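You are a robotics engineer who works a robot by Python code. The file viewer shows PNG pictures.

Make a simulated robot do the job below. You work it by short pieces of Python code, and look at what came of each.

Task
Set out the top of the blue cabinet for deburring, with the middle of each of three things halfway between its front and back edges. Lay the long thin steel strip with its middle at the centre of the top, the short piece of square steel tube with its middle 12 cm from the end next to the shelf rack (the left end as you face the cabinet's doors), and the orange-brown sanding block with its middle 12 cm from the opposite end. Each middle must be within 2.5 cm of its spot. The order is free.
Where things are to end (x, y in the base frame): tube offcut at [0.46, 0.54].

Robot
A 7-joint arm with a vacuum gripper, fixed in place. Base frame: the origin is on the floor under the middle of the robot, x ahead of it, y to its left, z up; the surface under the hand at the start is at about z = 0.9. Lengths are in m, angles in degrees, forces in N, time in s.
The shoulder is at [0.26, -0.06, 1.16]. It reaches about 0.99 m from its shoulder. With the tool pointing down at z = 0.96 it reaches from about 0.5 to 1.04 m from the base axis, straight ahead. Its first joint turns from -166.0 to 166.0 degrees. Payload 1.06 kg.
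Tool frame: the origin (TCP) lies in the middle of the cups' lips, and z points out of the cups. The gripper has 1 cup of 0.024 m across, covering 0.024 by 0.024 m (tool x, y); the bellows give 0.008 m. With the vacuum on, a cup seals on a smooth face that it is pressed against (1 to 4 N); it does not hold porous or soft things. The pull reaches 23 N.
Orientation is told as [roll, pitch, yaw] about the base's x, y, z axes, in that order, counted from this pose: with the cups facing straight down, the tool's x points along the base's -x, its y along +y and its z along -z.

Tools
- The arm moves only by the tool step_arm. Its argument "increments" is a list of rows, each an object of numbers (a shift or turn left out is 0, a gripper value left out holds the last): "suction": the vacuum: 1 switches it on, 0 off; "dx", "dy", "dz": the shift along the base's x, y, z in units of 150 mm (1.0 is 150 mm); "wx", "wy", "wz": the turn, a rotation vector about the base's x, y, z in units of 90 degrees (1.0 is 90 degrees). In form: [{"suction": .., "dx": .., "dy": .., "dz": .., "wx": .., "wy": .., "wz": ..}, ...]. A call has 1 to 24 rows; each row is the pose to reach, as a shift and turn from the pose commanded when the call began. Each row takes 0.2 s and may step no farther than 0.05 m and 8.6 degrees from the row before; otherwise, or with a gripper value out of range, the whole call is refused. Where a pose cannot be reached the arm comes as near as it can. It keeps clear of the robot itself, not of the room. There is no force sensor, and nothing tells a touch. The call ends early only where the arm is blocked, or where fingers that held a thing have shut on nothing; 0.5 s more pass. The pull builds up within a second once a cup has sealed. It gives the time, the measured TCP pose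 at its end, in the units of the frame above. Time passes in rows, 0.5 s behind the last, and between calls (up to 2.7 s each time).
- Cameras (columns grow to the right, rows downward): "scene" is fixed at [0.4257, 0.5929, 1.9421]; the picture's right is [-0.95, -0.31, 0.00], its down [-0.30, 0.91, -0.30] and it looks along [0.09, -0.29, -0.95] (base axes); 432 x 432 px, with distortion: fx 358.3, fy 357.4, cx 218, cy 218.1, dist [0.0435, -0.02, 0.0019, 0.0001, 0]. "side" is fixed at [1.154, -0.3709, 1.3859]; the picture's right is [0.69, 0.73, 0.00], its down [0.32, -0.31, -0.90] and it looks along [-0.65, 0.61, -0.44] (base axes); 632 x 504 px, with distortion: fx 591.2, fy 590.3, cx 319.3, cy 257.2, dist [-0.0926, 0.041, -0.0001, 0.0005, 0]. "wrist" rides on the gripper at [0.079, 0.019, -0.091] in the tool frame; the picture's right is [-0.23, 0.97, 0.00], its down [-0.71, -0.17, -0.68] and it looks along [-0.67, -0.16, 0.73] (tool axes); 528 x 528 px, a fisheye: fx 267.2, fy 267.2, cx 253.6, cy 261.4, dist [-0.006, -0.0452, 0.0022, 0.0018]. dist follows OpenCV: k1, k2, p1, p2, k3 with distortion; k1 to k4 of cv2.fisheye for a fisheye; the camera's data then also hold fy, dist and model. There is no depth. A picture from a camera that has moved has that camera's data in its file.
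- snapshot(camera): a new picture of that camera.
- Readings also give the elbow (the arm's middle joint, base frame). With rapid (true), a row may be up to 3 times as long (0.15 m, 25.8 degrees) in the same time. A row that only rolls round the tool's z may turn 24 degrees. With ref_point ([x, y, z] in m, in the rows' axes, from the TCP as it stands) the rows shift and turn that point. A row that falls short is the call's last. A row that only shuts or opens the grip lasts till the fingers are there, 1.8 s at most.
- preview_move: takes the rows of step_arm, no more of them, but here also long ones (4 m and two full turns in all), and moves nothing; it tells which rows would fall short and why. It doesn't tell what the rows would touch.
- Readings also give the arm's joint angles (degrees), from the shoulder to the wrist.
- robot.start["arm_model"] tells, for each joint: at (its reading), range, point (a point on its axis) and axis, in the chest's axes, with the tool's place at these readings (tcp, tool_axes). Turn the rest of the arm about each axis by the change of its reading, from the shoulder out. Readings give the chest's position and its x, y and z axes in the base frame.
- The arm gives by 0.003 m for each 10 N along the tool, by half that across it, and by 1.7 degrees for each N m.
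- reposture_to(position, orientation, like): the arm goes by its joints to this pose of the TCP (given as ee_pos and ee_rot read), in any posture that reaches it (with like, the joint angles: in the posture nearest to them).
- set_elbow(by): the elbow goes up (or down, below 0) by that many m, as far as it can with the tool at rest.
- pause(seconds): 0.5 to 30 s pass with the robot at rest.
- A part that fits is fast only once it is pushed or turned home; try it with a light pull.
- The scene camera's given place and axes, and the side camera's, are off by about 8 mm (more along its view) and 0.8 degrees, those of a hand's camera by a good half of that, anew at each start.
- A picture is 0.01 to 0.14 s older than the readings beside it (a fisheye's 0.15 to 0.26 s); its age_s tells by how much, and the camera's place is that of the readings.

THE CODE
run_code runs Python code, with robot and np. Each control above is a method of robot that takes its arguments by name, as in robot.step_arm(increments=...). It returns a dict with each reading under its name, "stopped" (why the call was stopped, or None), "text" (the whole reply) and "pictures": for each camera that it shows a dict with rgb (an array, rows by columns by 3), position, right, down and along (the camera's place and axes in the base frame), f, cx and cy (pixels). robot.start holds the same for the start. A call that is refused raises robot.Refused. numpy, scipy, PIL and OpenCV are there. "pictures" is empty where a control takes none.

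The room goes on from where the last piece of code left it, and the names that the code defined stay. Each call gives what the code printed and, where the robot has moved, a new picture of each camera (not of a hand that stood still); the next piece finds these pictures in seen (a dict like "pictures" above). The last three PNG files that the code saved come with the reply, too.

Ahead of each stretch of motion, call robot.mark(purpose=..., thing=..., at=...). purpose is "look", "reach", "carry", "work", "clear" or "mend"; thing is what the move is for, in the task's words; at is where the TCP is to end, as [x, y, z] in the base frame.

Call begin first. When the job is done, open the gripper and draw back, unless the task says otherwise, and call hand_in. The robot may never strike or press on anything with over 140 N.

Request:
begin()

```text
The code runs in /workdir/runs/start0.
time_s: 0.0
ee_pos: [0.5103, 0.2965, 1.1562]
ee_rot: [0.1, -0.1, 0.0]
joint angles: [-63.4, 11.5, 0.5, 118.0, -0.1, 50.5, 64.0]
elbow: [0.3136, 0.0501, 1.5587]
chest position: [0.2609, -0.0009, 1.1588]
chest axes: [[1.0, 0.0002, -0.0009], [-0.0002, 1.0, -0.0003], [0.0009, 0.0003, 1.0]]
at 0 s; pictures: scene, wrist, side
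```

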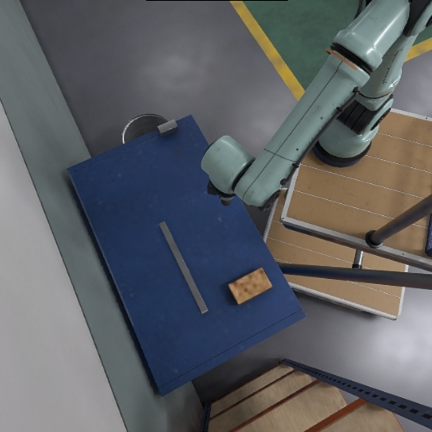

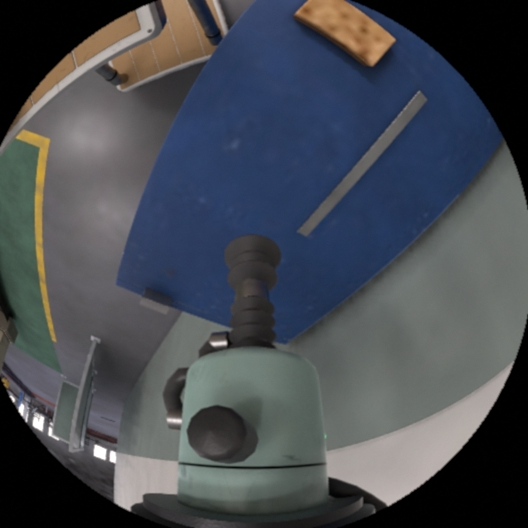

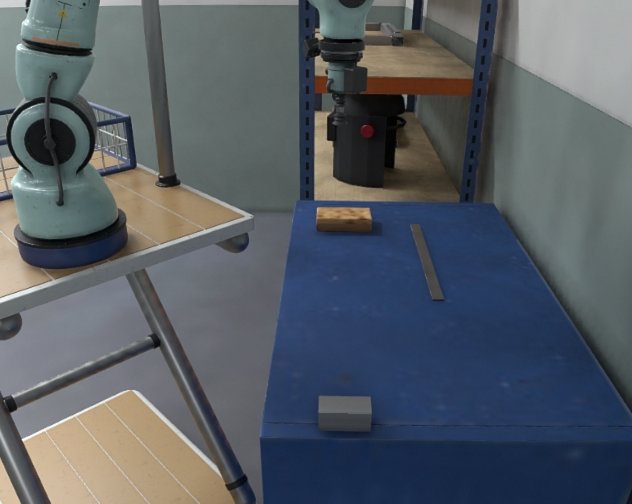

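```python
import cv2, json
from PIL import Image
S=robot.start
for k,v in S.items():
    if k!='pictures': print(k, v)
for c,p in S['pictures'].items():
    print(c,{k:(v if k!='rgb' else v.shape) for k,v in p.items()})
    Image.fromarray(p['rgb']).resize((p['rgb'].shape[1]*3,p['rgb'].shape[0]*3),Image.BICUBIC).save(f'{c}0.png')
```

```text
stopped None
text time_s: 0.0
ee_pos: [0.5103, 0.2965, 1.1562]
ee_rot: [0.1, -0.1, 0.0]
joint angles: [-63.4, 11.5, 0.5, 118.0, -0.1, 50.5, 64.0]
elbow: [0.3136, 0.0501, 1.5587]
chest position: [0.2609, -0.0009, 1.1588]
chest axes: [[1.0, 0.0002, -0.0009], [-0.0002, 1.0, -0.0003], [0.0009, 0.0003, 1.0]]
time_s 0.0
ee_pos [0.5103, 0.2965, 1.1562]
ee_rot [0.1, -0.1, 0.0]
joint angles [-63.4, 11.5, 0.5, 118.0, -0.1, 50.5, 64.0]
elbow [0.3136, 0.0501, 1.5587]
chest position [0.2609, -0.0009, 1.1588]
chest axes [[1.0, 0.0002, -0.0009], [-0.0002, 1.0, -0.0003], [0.0009, 0.0003, 1.0]]
arm_model {'at': [-63.44, 11.52, 0.48, 117.96, -0.13, 50.51, 63.98], 'range': [[-164.0, 164.0], [-84.0, 118.0], [-147.0, 147.0], [2.0, 147.0], [-164.0, 164.0], [-115.0, 115.0], [-172.0, 172.0]], 'point': [[-0.0009, -0.0604, -0.1495], [-0.001, -0.0604, 0.0005], [0.0099, -0.0383, 0.1221], [0.0526, 0.0481, 0.3978], [0.1034, 0.1521, 0.3538], [0.2492, 0.2952, 0.1955], [0.2492, 0.2952, 0.1255]], 'axis': [[0.0009, 0.0003, -1.0], [-0.8945, 0.4471, -0.0006], [0.0885, 0.1783, 0.98], [-0.8981, 0.4398, 0.001], [0.339, 0.6938, -0.6353], [-0.8987, 0.4385, -0.0007], [0.0009, 0.0004, -1.0]], 'slides': [False, False, False, False, False, False, False], 'tcp': [0.2493, 0.2952, -0.0025], 'tool_axes': [[-1.0, -0.0002, -0.0009], [-0.0002, 1.0, 0.0004], [0.0009, 0.0004, -1.0]]}
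scene {'position': array([0.4257, 0.5929, 1.9421]), 'right': array([-0.9496, -0.3135,  0.    ]), 'down': array([-0.2989,  0.9054, -0.3014]), 'along': array([ 0.0945, -0.2862, -0.9535]), 'f': 358.3, 'cx': 218.0, 'cy': 218.1, 'fy': 357.4, 'dist': array([ 0.0435, -0.02  ,  0.0019,  0.0001,  0.    ]), 'model': 'radial', 'age_s': 0.04, 'rgb': (432, 432, 3)}
wrist {'position': array([0.4311, 0.3141, 1.2452]), 'right': array([ 2.356e-01,  9.719e-01, -3.000e-04]), 'down': array([ 0.7088, -0.1716,  0.6842]), 'along': array([ 0.6649, -0.1614, -0.7293]), 'f': 267.2, 'cx': 253.6, 'cy': 261.4, 'fy': 267.2, 'dist': array([-0.006 , -0.0452,  0.0022,  0.0018]), 'model': 'fisheye', 'age_s': 0.21, 'rgb': (528, 528, 3)}
side {'position': array([ 1.154 , -0.3709,  1.3859]), 'right': array([0.6863, 0.7273, 0.    ]), 'down': array([ 0.3236, -0.3054, -0.8956]), 'along': array([-0.6514,  0.6146, -0.4449]), 'f': 591.2, 'cx': 319.3, 'cy': 257.2, 'fy': 590.3, 'dist': array([-0.0926,  0.041 , -0.0001,  0.0005,  0.    ]), 'model': 'radial', 'age_s': 0.039, 'rgb': (504, 632, 3)}
at 0 s; pictures: scene0.png, wrist0.png, side0.png
```

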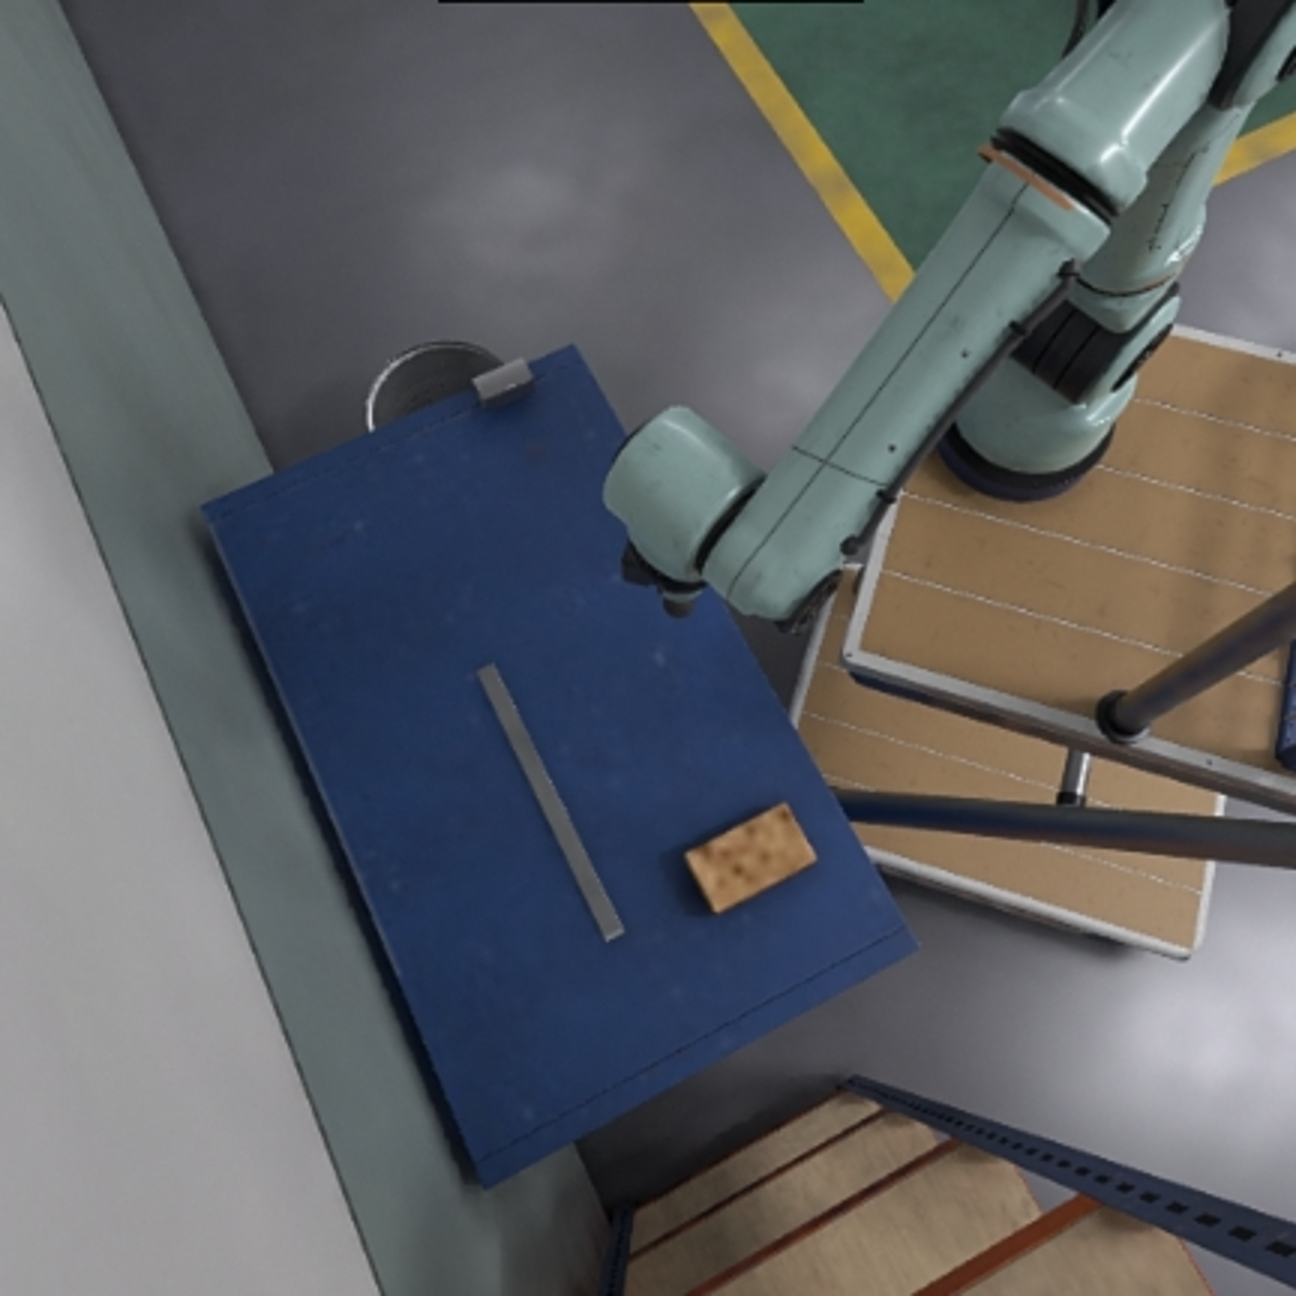

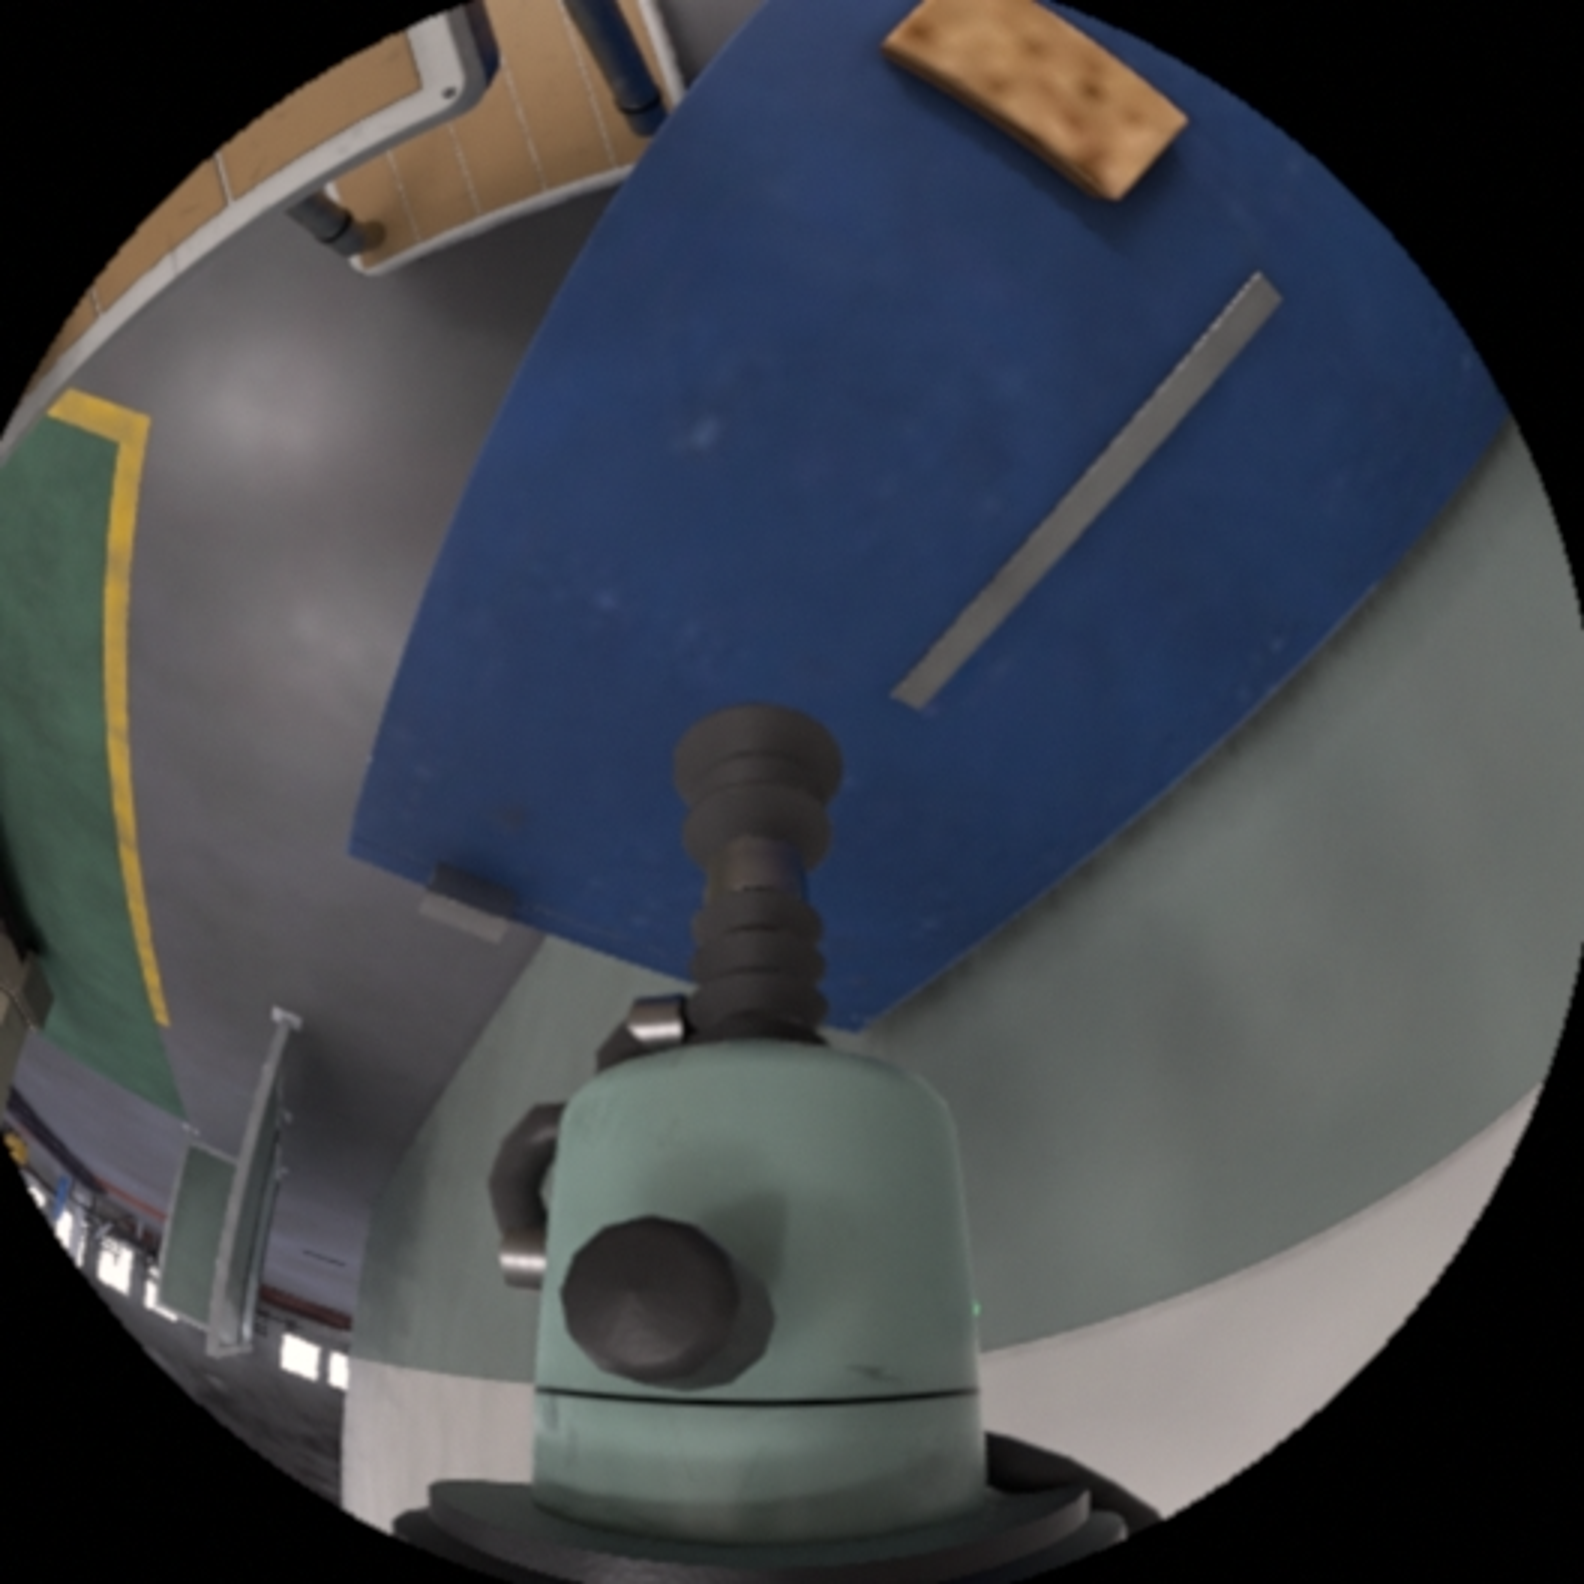

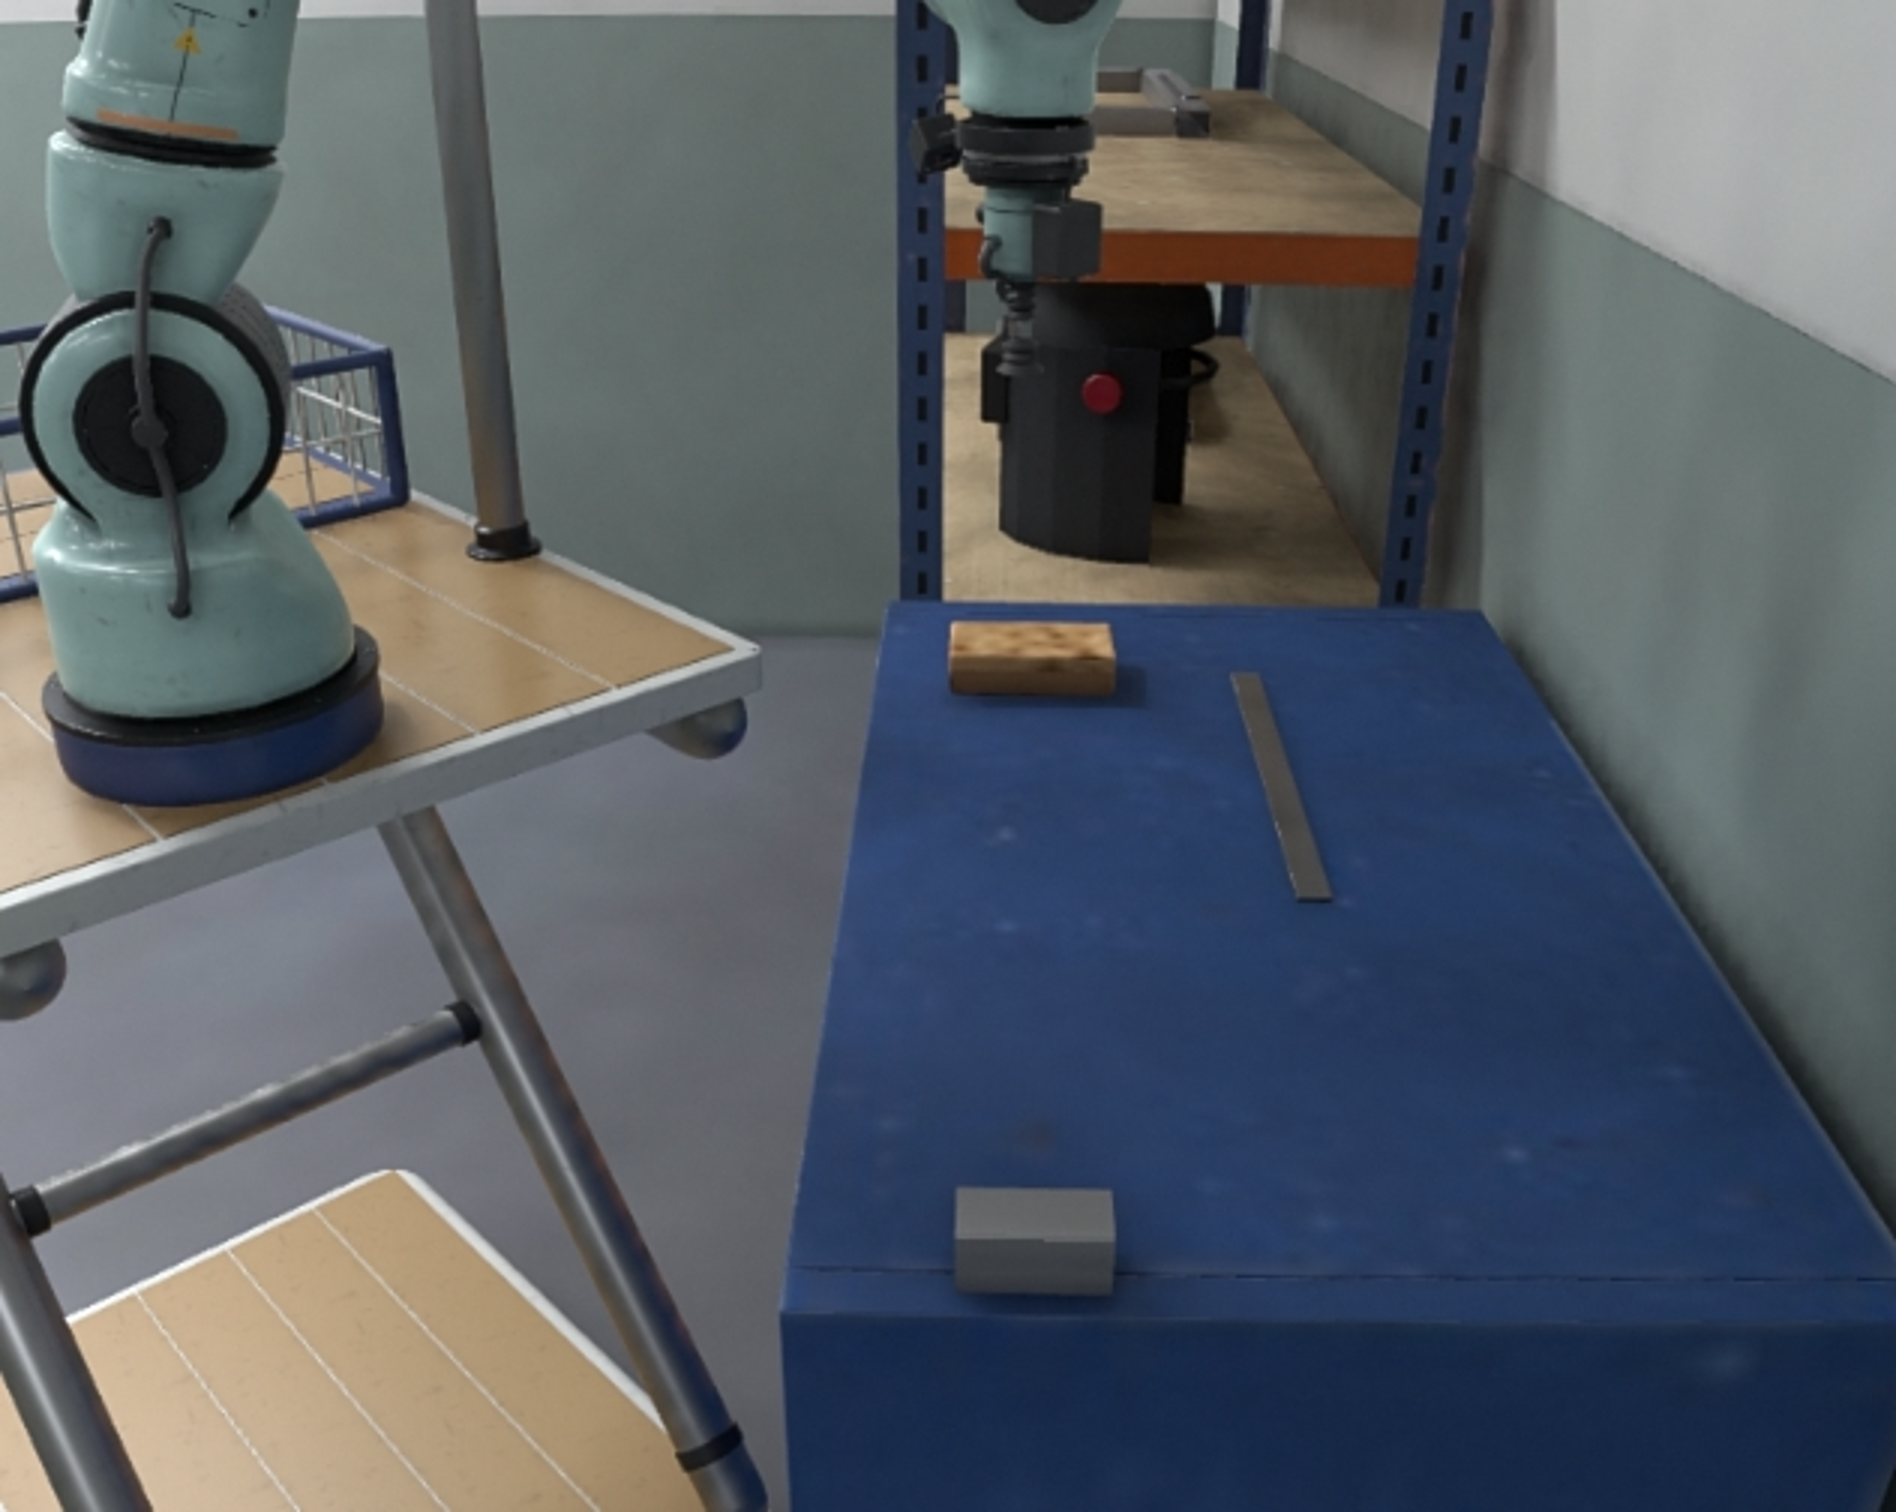

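```python
from scipy.spatial.transform import Rotation as Rot
from scipy.optimize import least_squares
from PIL import ImageDraw
def Kof(p): return np.array([[p['f'],0,p['cx']],[0,p['fy'],p['cy']],[0,0,1.]])
def Rof(p):
    R=np.array([p['right'],p['down'],p['along']],float)
    u,s,vt=np.linalg.svd(R); return u@vt
def proj(p,X,R=None,C=None):
    R=Rof(p) if R is None else R; C=np.array(p['position']) if C is None else C
    Xc=(np.atleast_2d(X)-C)@R.T
    d=np.array(p['dist'],float)
    if p['model']=='fisheye':
        r=np.hypot(Xc[:,0],Xc[:,1]); th=np.arctan2(r,Xc[:,2])
        td=th*(1+d[0]*th**2+d[1]*th**4+d[2]*th**6+d[3]*th**8)
        s=td/np.maximum(r,1e-12)
        return np.c_[p['f']*Xc[:,0]*s+p['cx'],p['fy']*Xc[:,1]*s+p['cy']]
    x=Xc[:,0]/Xc[:,2];y=Xc[:,1]/Xc[:,2];r2=x*x+y*y
    k=1+d[0]*r2+d[1]*r2**2+d[4]*r2**3
    xd=x*k+2*d[2]*x*y+d[3]*(r2+2*x*x); yd=y*k+d[2]*(r2+2*y*y)+2*d[3]*x*y
    return np.c_[p['f']*xd+p['cx'],p['fy']*yd+p['cy']]
def ray(p,uv,R=None):
    R=Rof(p) if R is None else R
    uv=np.atleast_2d(np.array(uv,float)); d=np.array(p['dist'],float)
    if p['model']=='fisheye':
        x=(uv[:,0]-p['cx'])/p['f'];y=(uv[:,1]-p['cy'])/p['fy'];td=np.hypot(x,y);th=td.copy()
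        for i in range(30):
            f=th*(1+d[0]*th**2+d[1]*th**4+d[2]*th**6+d[3]*th**8)-td
            df=1+3*d[0]*th**2+5*d[1]*th**4+7*d[2]*th**6+9*d[3]*th**8
            th-=f/df
        v=np.c_[np.sin(th)*x/td,np.sin(th)*y/td,np.cos(th)]
    else:
        n=cv2.undistortPointsIter(uv.reshape(-1,1,2),Kof(p),d,None,None,(3,50,1e-9)).reshape(-1,2)
        v=np.c_[n,np.ones(len(n))]; v/=np.linalg.norm(v,axis=1)[:,None]
    return v@R
def onz(p,uv,z,R=None,C=None):
    C=np.array(p['position']) if C is None else C
    v=ray(p,uv,R); return C+v*((z-C[2])/v[:,2])[:,None]
def crop(p,c,h,s=12,gain=1.0,marks=None,grid=True):
    x0=int(c[0]-h);y0=int(c[1]-h)
    im=Image.fromarray(np.clip(p['rgb'].astype(float)*gain,0,255).astype(np.uint8)).crop((x0,y0,x0+2*h,y0+2*h)).resize((2*h*s,2*h*s),Image.BICUBIC)
    d=ImageDraw.Draw(im)
    st=5 if h<=20 else (10 if h<=60 else 20)
    if grid:
      for x in range(x0,x0+2*h):
        if x%st==0: d.line([((x-x0+.5)*s,0),((x-x0+.5)*s,8)],fill='yellow'); d.text(((x-x0+.5)*s+2,8),str(x),fill='yellow')
      for y in range(y0,y0+2*h):
        if y%st==0: d.line([(0,(y-y0+.5)*s),(8,(y-y0+.5)*s)],fill='yellow'); d.text((10,(y-y0+.5)*s-4),str(y),fill='yellow')
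    if marks is not None:
        for m in marks:
            X=(m[0]-x0+.5)*s;Y=(m[1]-y0+.5)*s
            d.ellipse([X-2,Y-2,X+2,Y+2],fill='red')
    return im
def tile(ims,n):
    w=max(i.size[0] for i in ims);h=max(i.size[1] for i in ims)
    o=Image.new('RGB',(w*n,h*((len(ims)+n-1)//n)))
    for k,i in enumerate(ims): o.paste(i,((k%n)*w,(k//n)*h))
    return o
P0=S['pictures']
f3=lambda x,y:((x+.5)/3-.5,(y+.5)/3-.5)
obs0={
 'cFR':{'scene':f3(574,344),'side':f3(781,1312),'wrist':f3(349,853)},
 'cBR':{'scene':f3(201,506),'wrist':f3(861,1032)},
 'cFL':{'scene':f3(920,945),'side':f3(889,602)},
 'cBL':{'scene':f3(486,1189),'side':f3(1481,610)},
 'sRF':{'scene':f3(493,664),'side':f3(1298,899),'wrist':f3(891,694)},
 'sRB':{'scene':f3(477,672),'side':f3(1332,899),'wrist':f3(920,711)},
 'sLF':{'scene':f3(625,933),'side':f3(1231,674),'wrist':f3(1259,272)},
 'sLB':{'scene':f3(607,941),'side':f3(1258,673),'wrist':f3(1283,297)},
 'bRF':{'scene':f3(786,803),'side':f3(950,657),'wrist':f3(883,43)},
 'bRB':{'scene':f3(685,854),'side':f3(1116,659),'wrist':f3(1118,198)},
 'bLF':{'scene':f3(817,858),'side':f3(953,622)},
 'bLB':{'scene':f3(716,913),'side':f3(1111,624),'wrist':f3(1188,121)},
 'tRF':{'scene':f3(524,358),'side':f3(955,1239),'wrist':f3(419,911)},
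 'tRB':{'scene':f3(472,380),'side':f3(1116,1242),'wrist':f3(499,942)},
 'tLF':{'scene':f3(532,378),'side':f3(957,1187),'wrist':f3(427,890)},
 'tLB':{'scene':f3(481,401),'side':f3(1112,1190),'wrist':f3(510,922)},
}
def tri(rs):
    A=np.zeros((3,3));b=np.zeros(3)
    for C,v in rs:
        M=np.eye(3)-np.outer(v,v);A+=M;b+=M@C
    X=np.linalg.solve(A,b)
    return X,[np.linalg.norm(np.cross(X-C,v)) for C,v in rs]
np.set_printoptions(precision=4,suppress=True,linewidth=150)
for k,o in obs0.items():
    X,e=tri([(P0[c]['position'],ray(P0[c],uv)[0]) for c,uv in o.items()])
    print(k,X,np.array(e))
M=lambda c:[o[c] for o in obs0.values() if c in o]
tile([crop(P0['scene'],c,20,10,1.5,M('scene')) for c in [(167,127),(191,115),(67,168),(306,315),(162,396),(161,222),(205,312),(238,290),(262,278)]],3).save('a.png')
tile([crop(P0['side'],c,32,8,1.5,M('side')) for c in [(345,413),(344,219),(438,298),(415,224),(296,200),(493,203),(260,437)]],3).save('b.png')
tile([crop(P0['wrist'],c,32,8,1.5,M('wrist')) for c in [(145,298),(302,233),(423,95),(380,50),(300,30),(287,343)]],3).save('c.png')
```

```text
cFR [ 0.7334 -0.0579  0.8951] [0.0138 0.0086 0.0105]
cBR [1.0356 0.2638 0.9066] [0.0104 0.0104]
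cFL [0.1999 0.4664 0.8994] [0.0077 0.0077]
cBL [0.5132 0.7876 0.8988] [0.0032 0.0032]
sRF [0.6849 0.3291 0.9027] [0.0118 0.0048 0.011 ]
sRB [0.6978 0.3425 0.9034] [0.0119 0.0052 0.0114]
sLF [0.4728 0.5407 0.9029] [0.0084 0.0083 0.0104]
sLB [0.4858 0.5533 0.9044] [0.0078 0.0078 0.0094]
bRF [0.3631 0.3789 0.9256] [0.0096 0.0096 0.0094]
bRB [0.44   0.4569 0.9274] [0.0078 0.008  0.0084]
bLF [0.3155 0.4244 0.9279] [0.0073 0.0073]
bLB [0.3971 0.4997 0.9277] [0.0072 0.0085 0.0091]
tRF [ 0.7709 -0.0044  0.9252] [0.0127 0.0062 0.011 ]
tRB [0.8144 0.0389 0.9252] [0.0127 0.0057 0.0113]
tLF [0.7517 0.0161 0.9267] [0.0134 0.0067 0.0106]
tLB [0.7943 0.0596 0.9262] [0.0135 0.006  0.0113]
at 0 s; pictures: a.png, b.png, c.png
```

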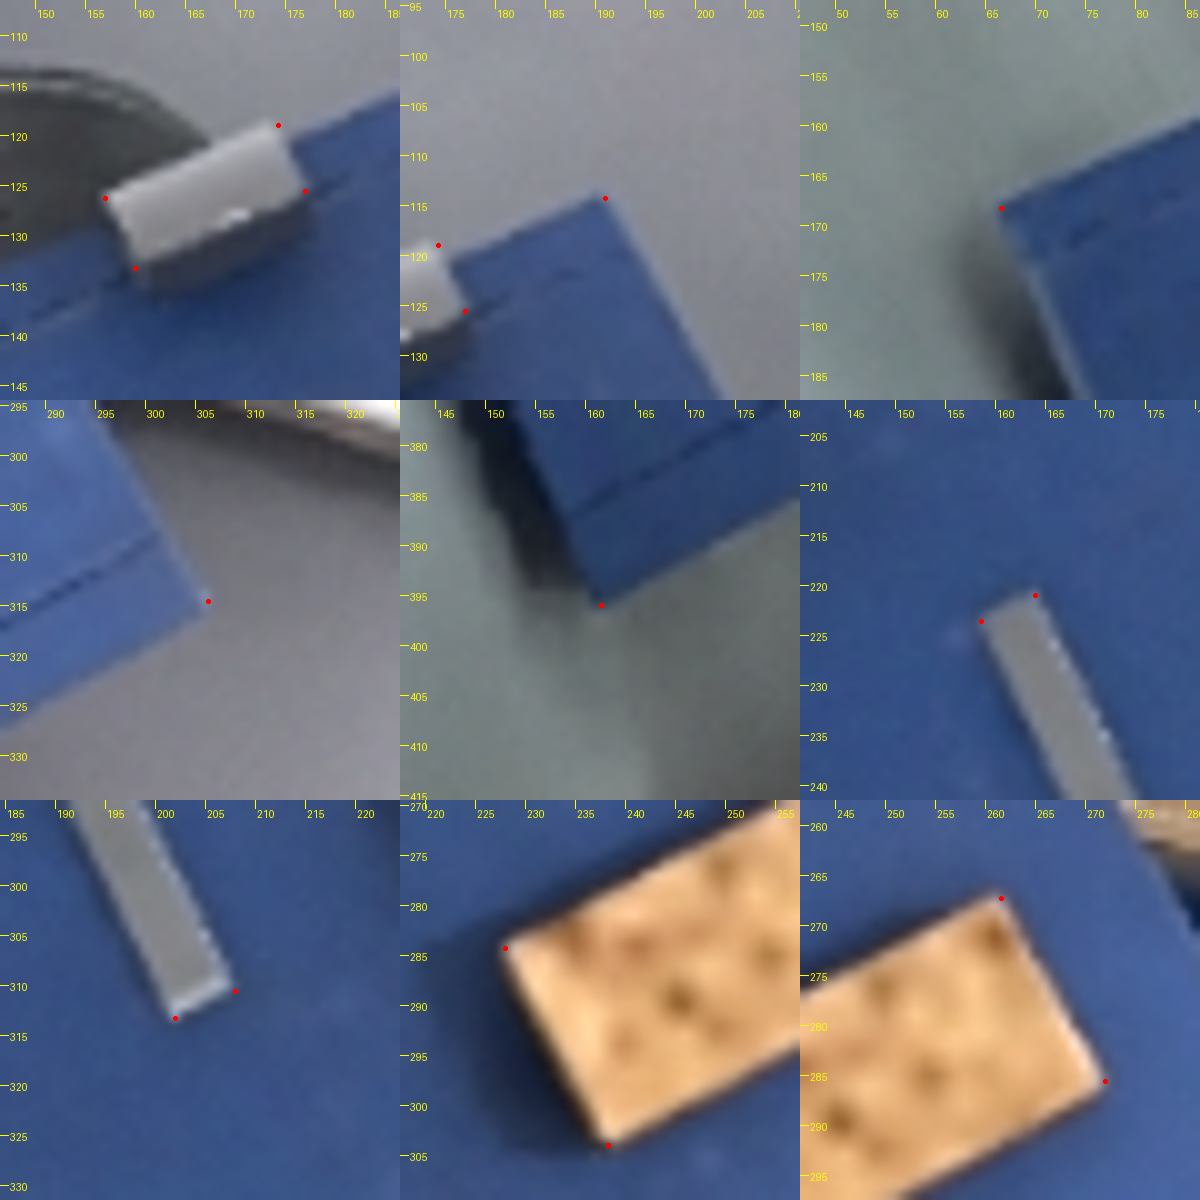

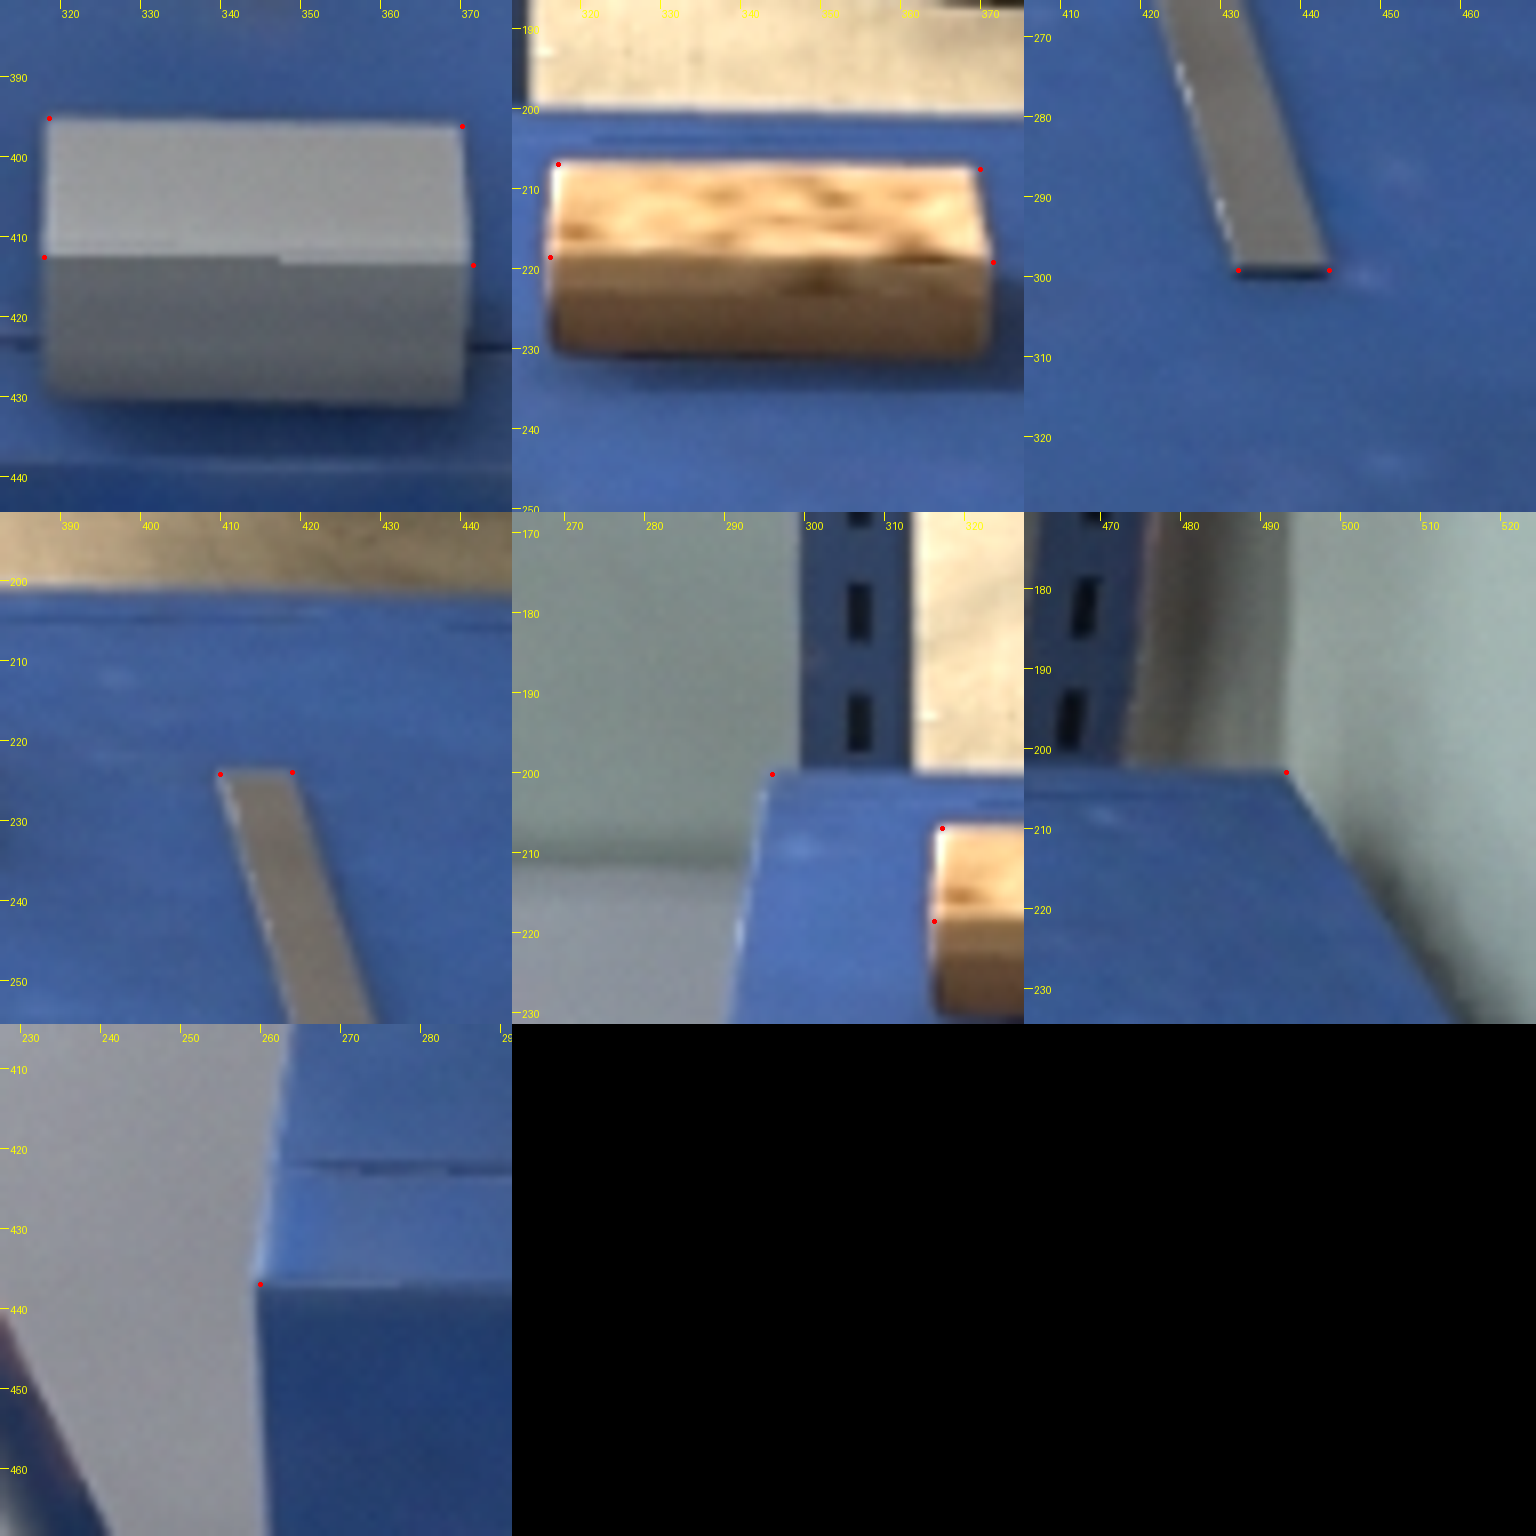

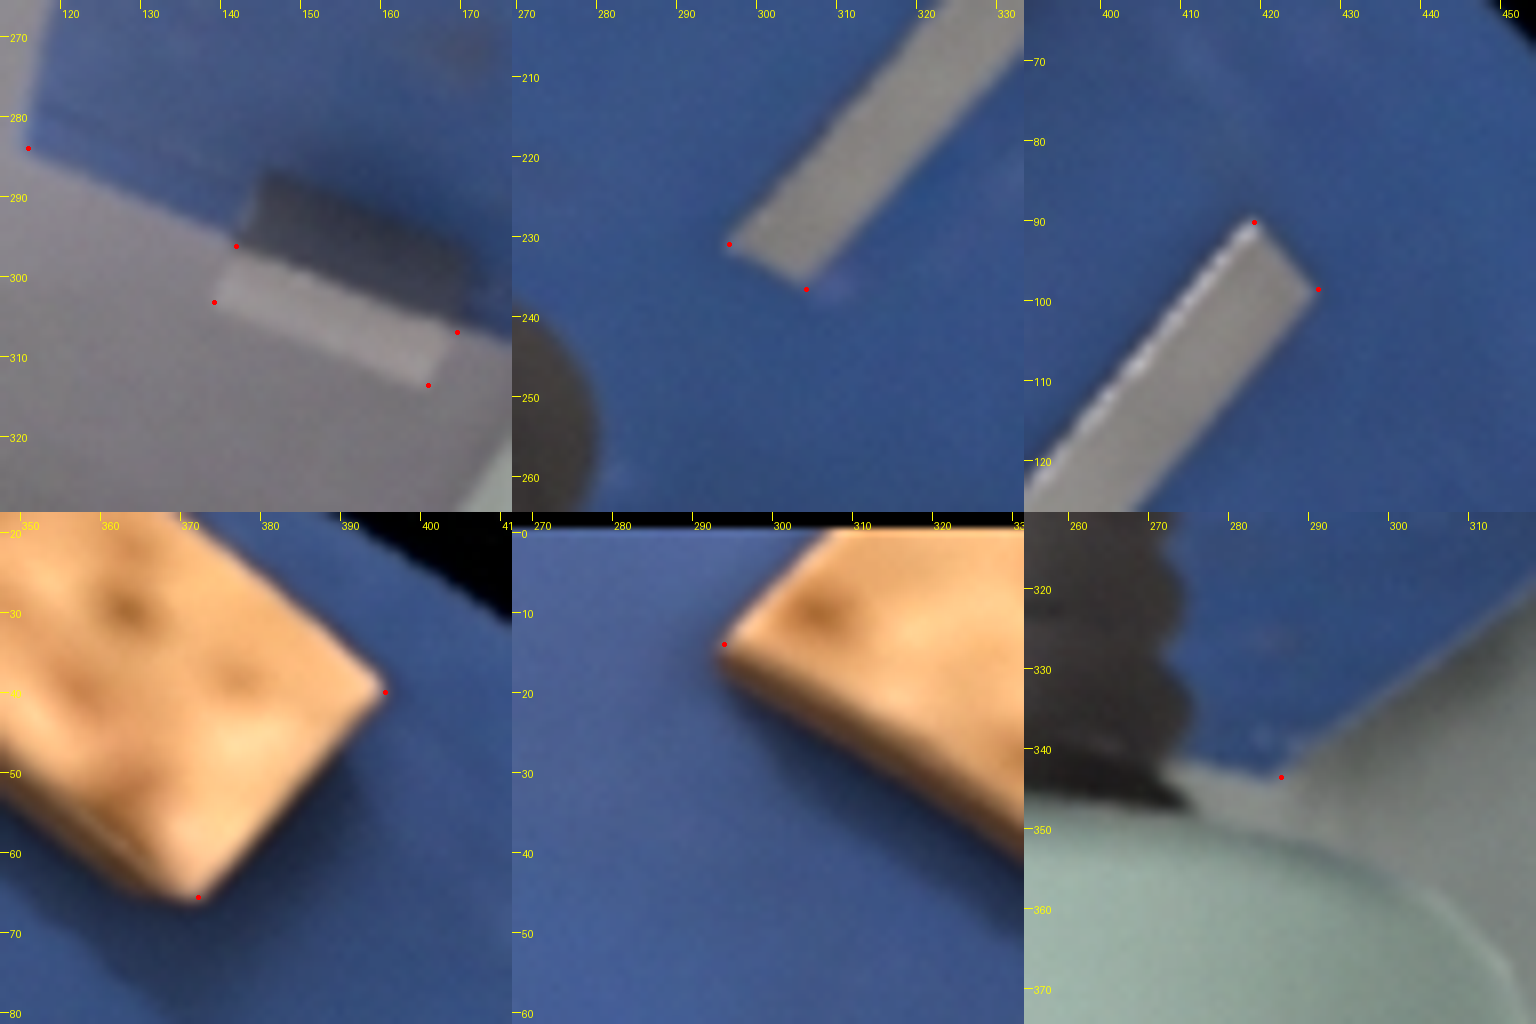

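```python
def Rtool(rot): return Rot.from_euler('xyz',rot,degrees=True).as_matrix()@np.diag([-1.,1,-1])
def ring(pos,rot,r=0.012,z=0,n=24):
    a=np.linspace(0,2*np.pi,n,endpoint=False)
    return np.array(pos)+np.c_[r*np.cos(a),r*np.sin(a),np.full(n,z)]@Rtool(rot).T
tile([crop(P0['side'],(340,110),24,16,2.2,proj(P0['side'],ring(S['ee_pos'],S['ee_rot']))),crop(P0['wrist'],(253,270),48,8,2.2,proj(P0['wrist'],ring(S['ee_pos'],S['ee_rot'])))],2).save('a.png')
crop(P0['side'],(340,70),70,8,1.8).save('b.png')
crop(P0['scene'],(225,180),50,10,1.8,proj(P0['scene'],ring(S['ee_pos'],S['ee_rot']))).save('c.png')
```

```text
at 0 s; pictures: a.png, b.png, c.png
```

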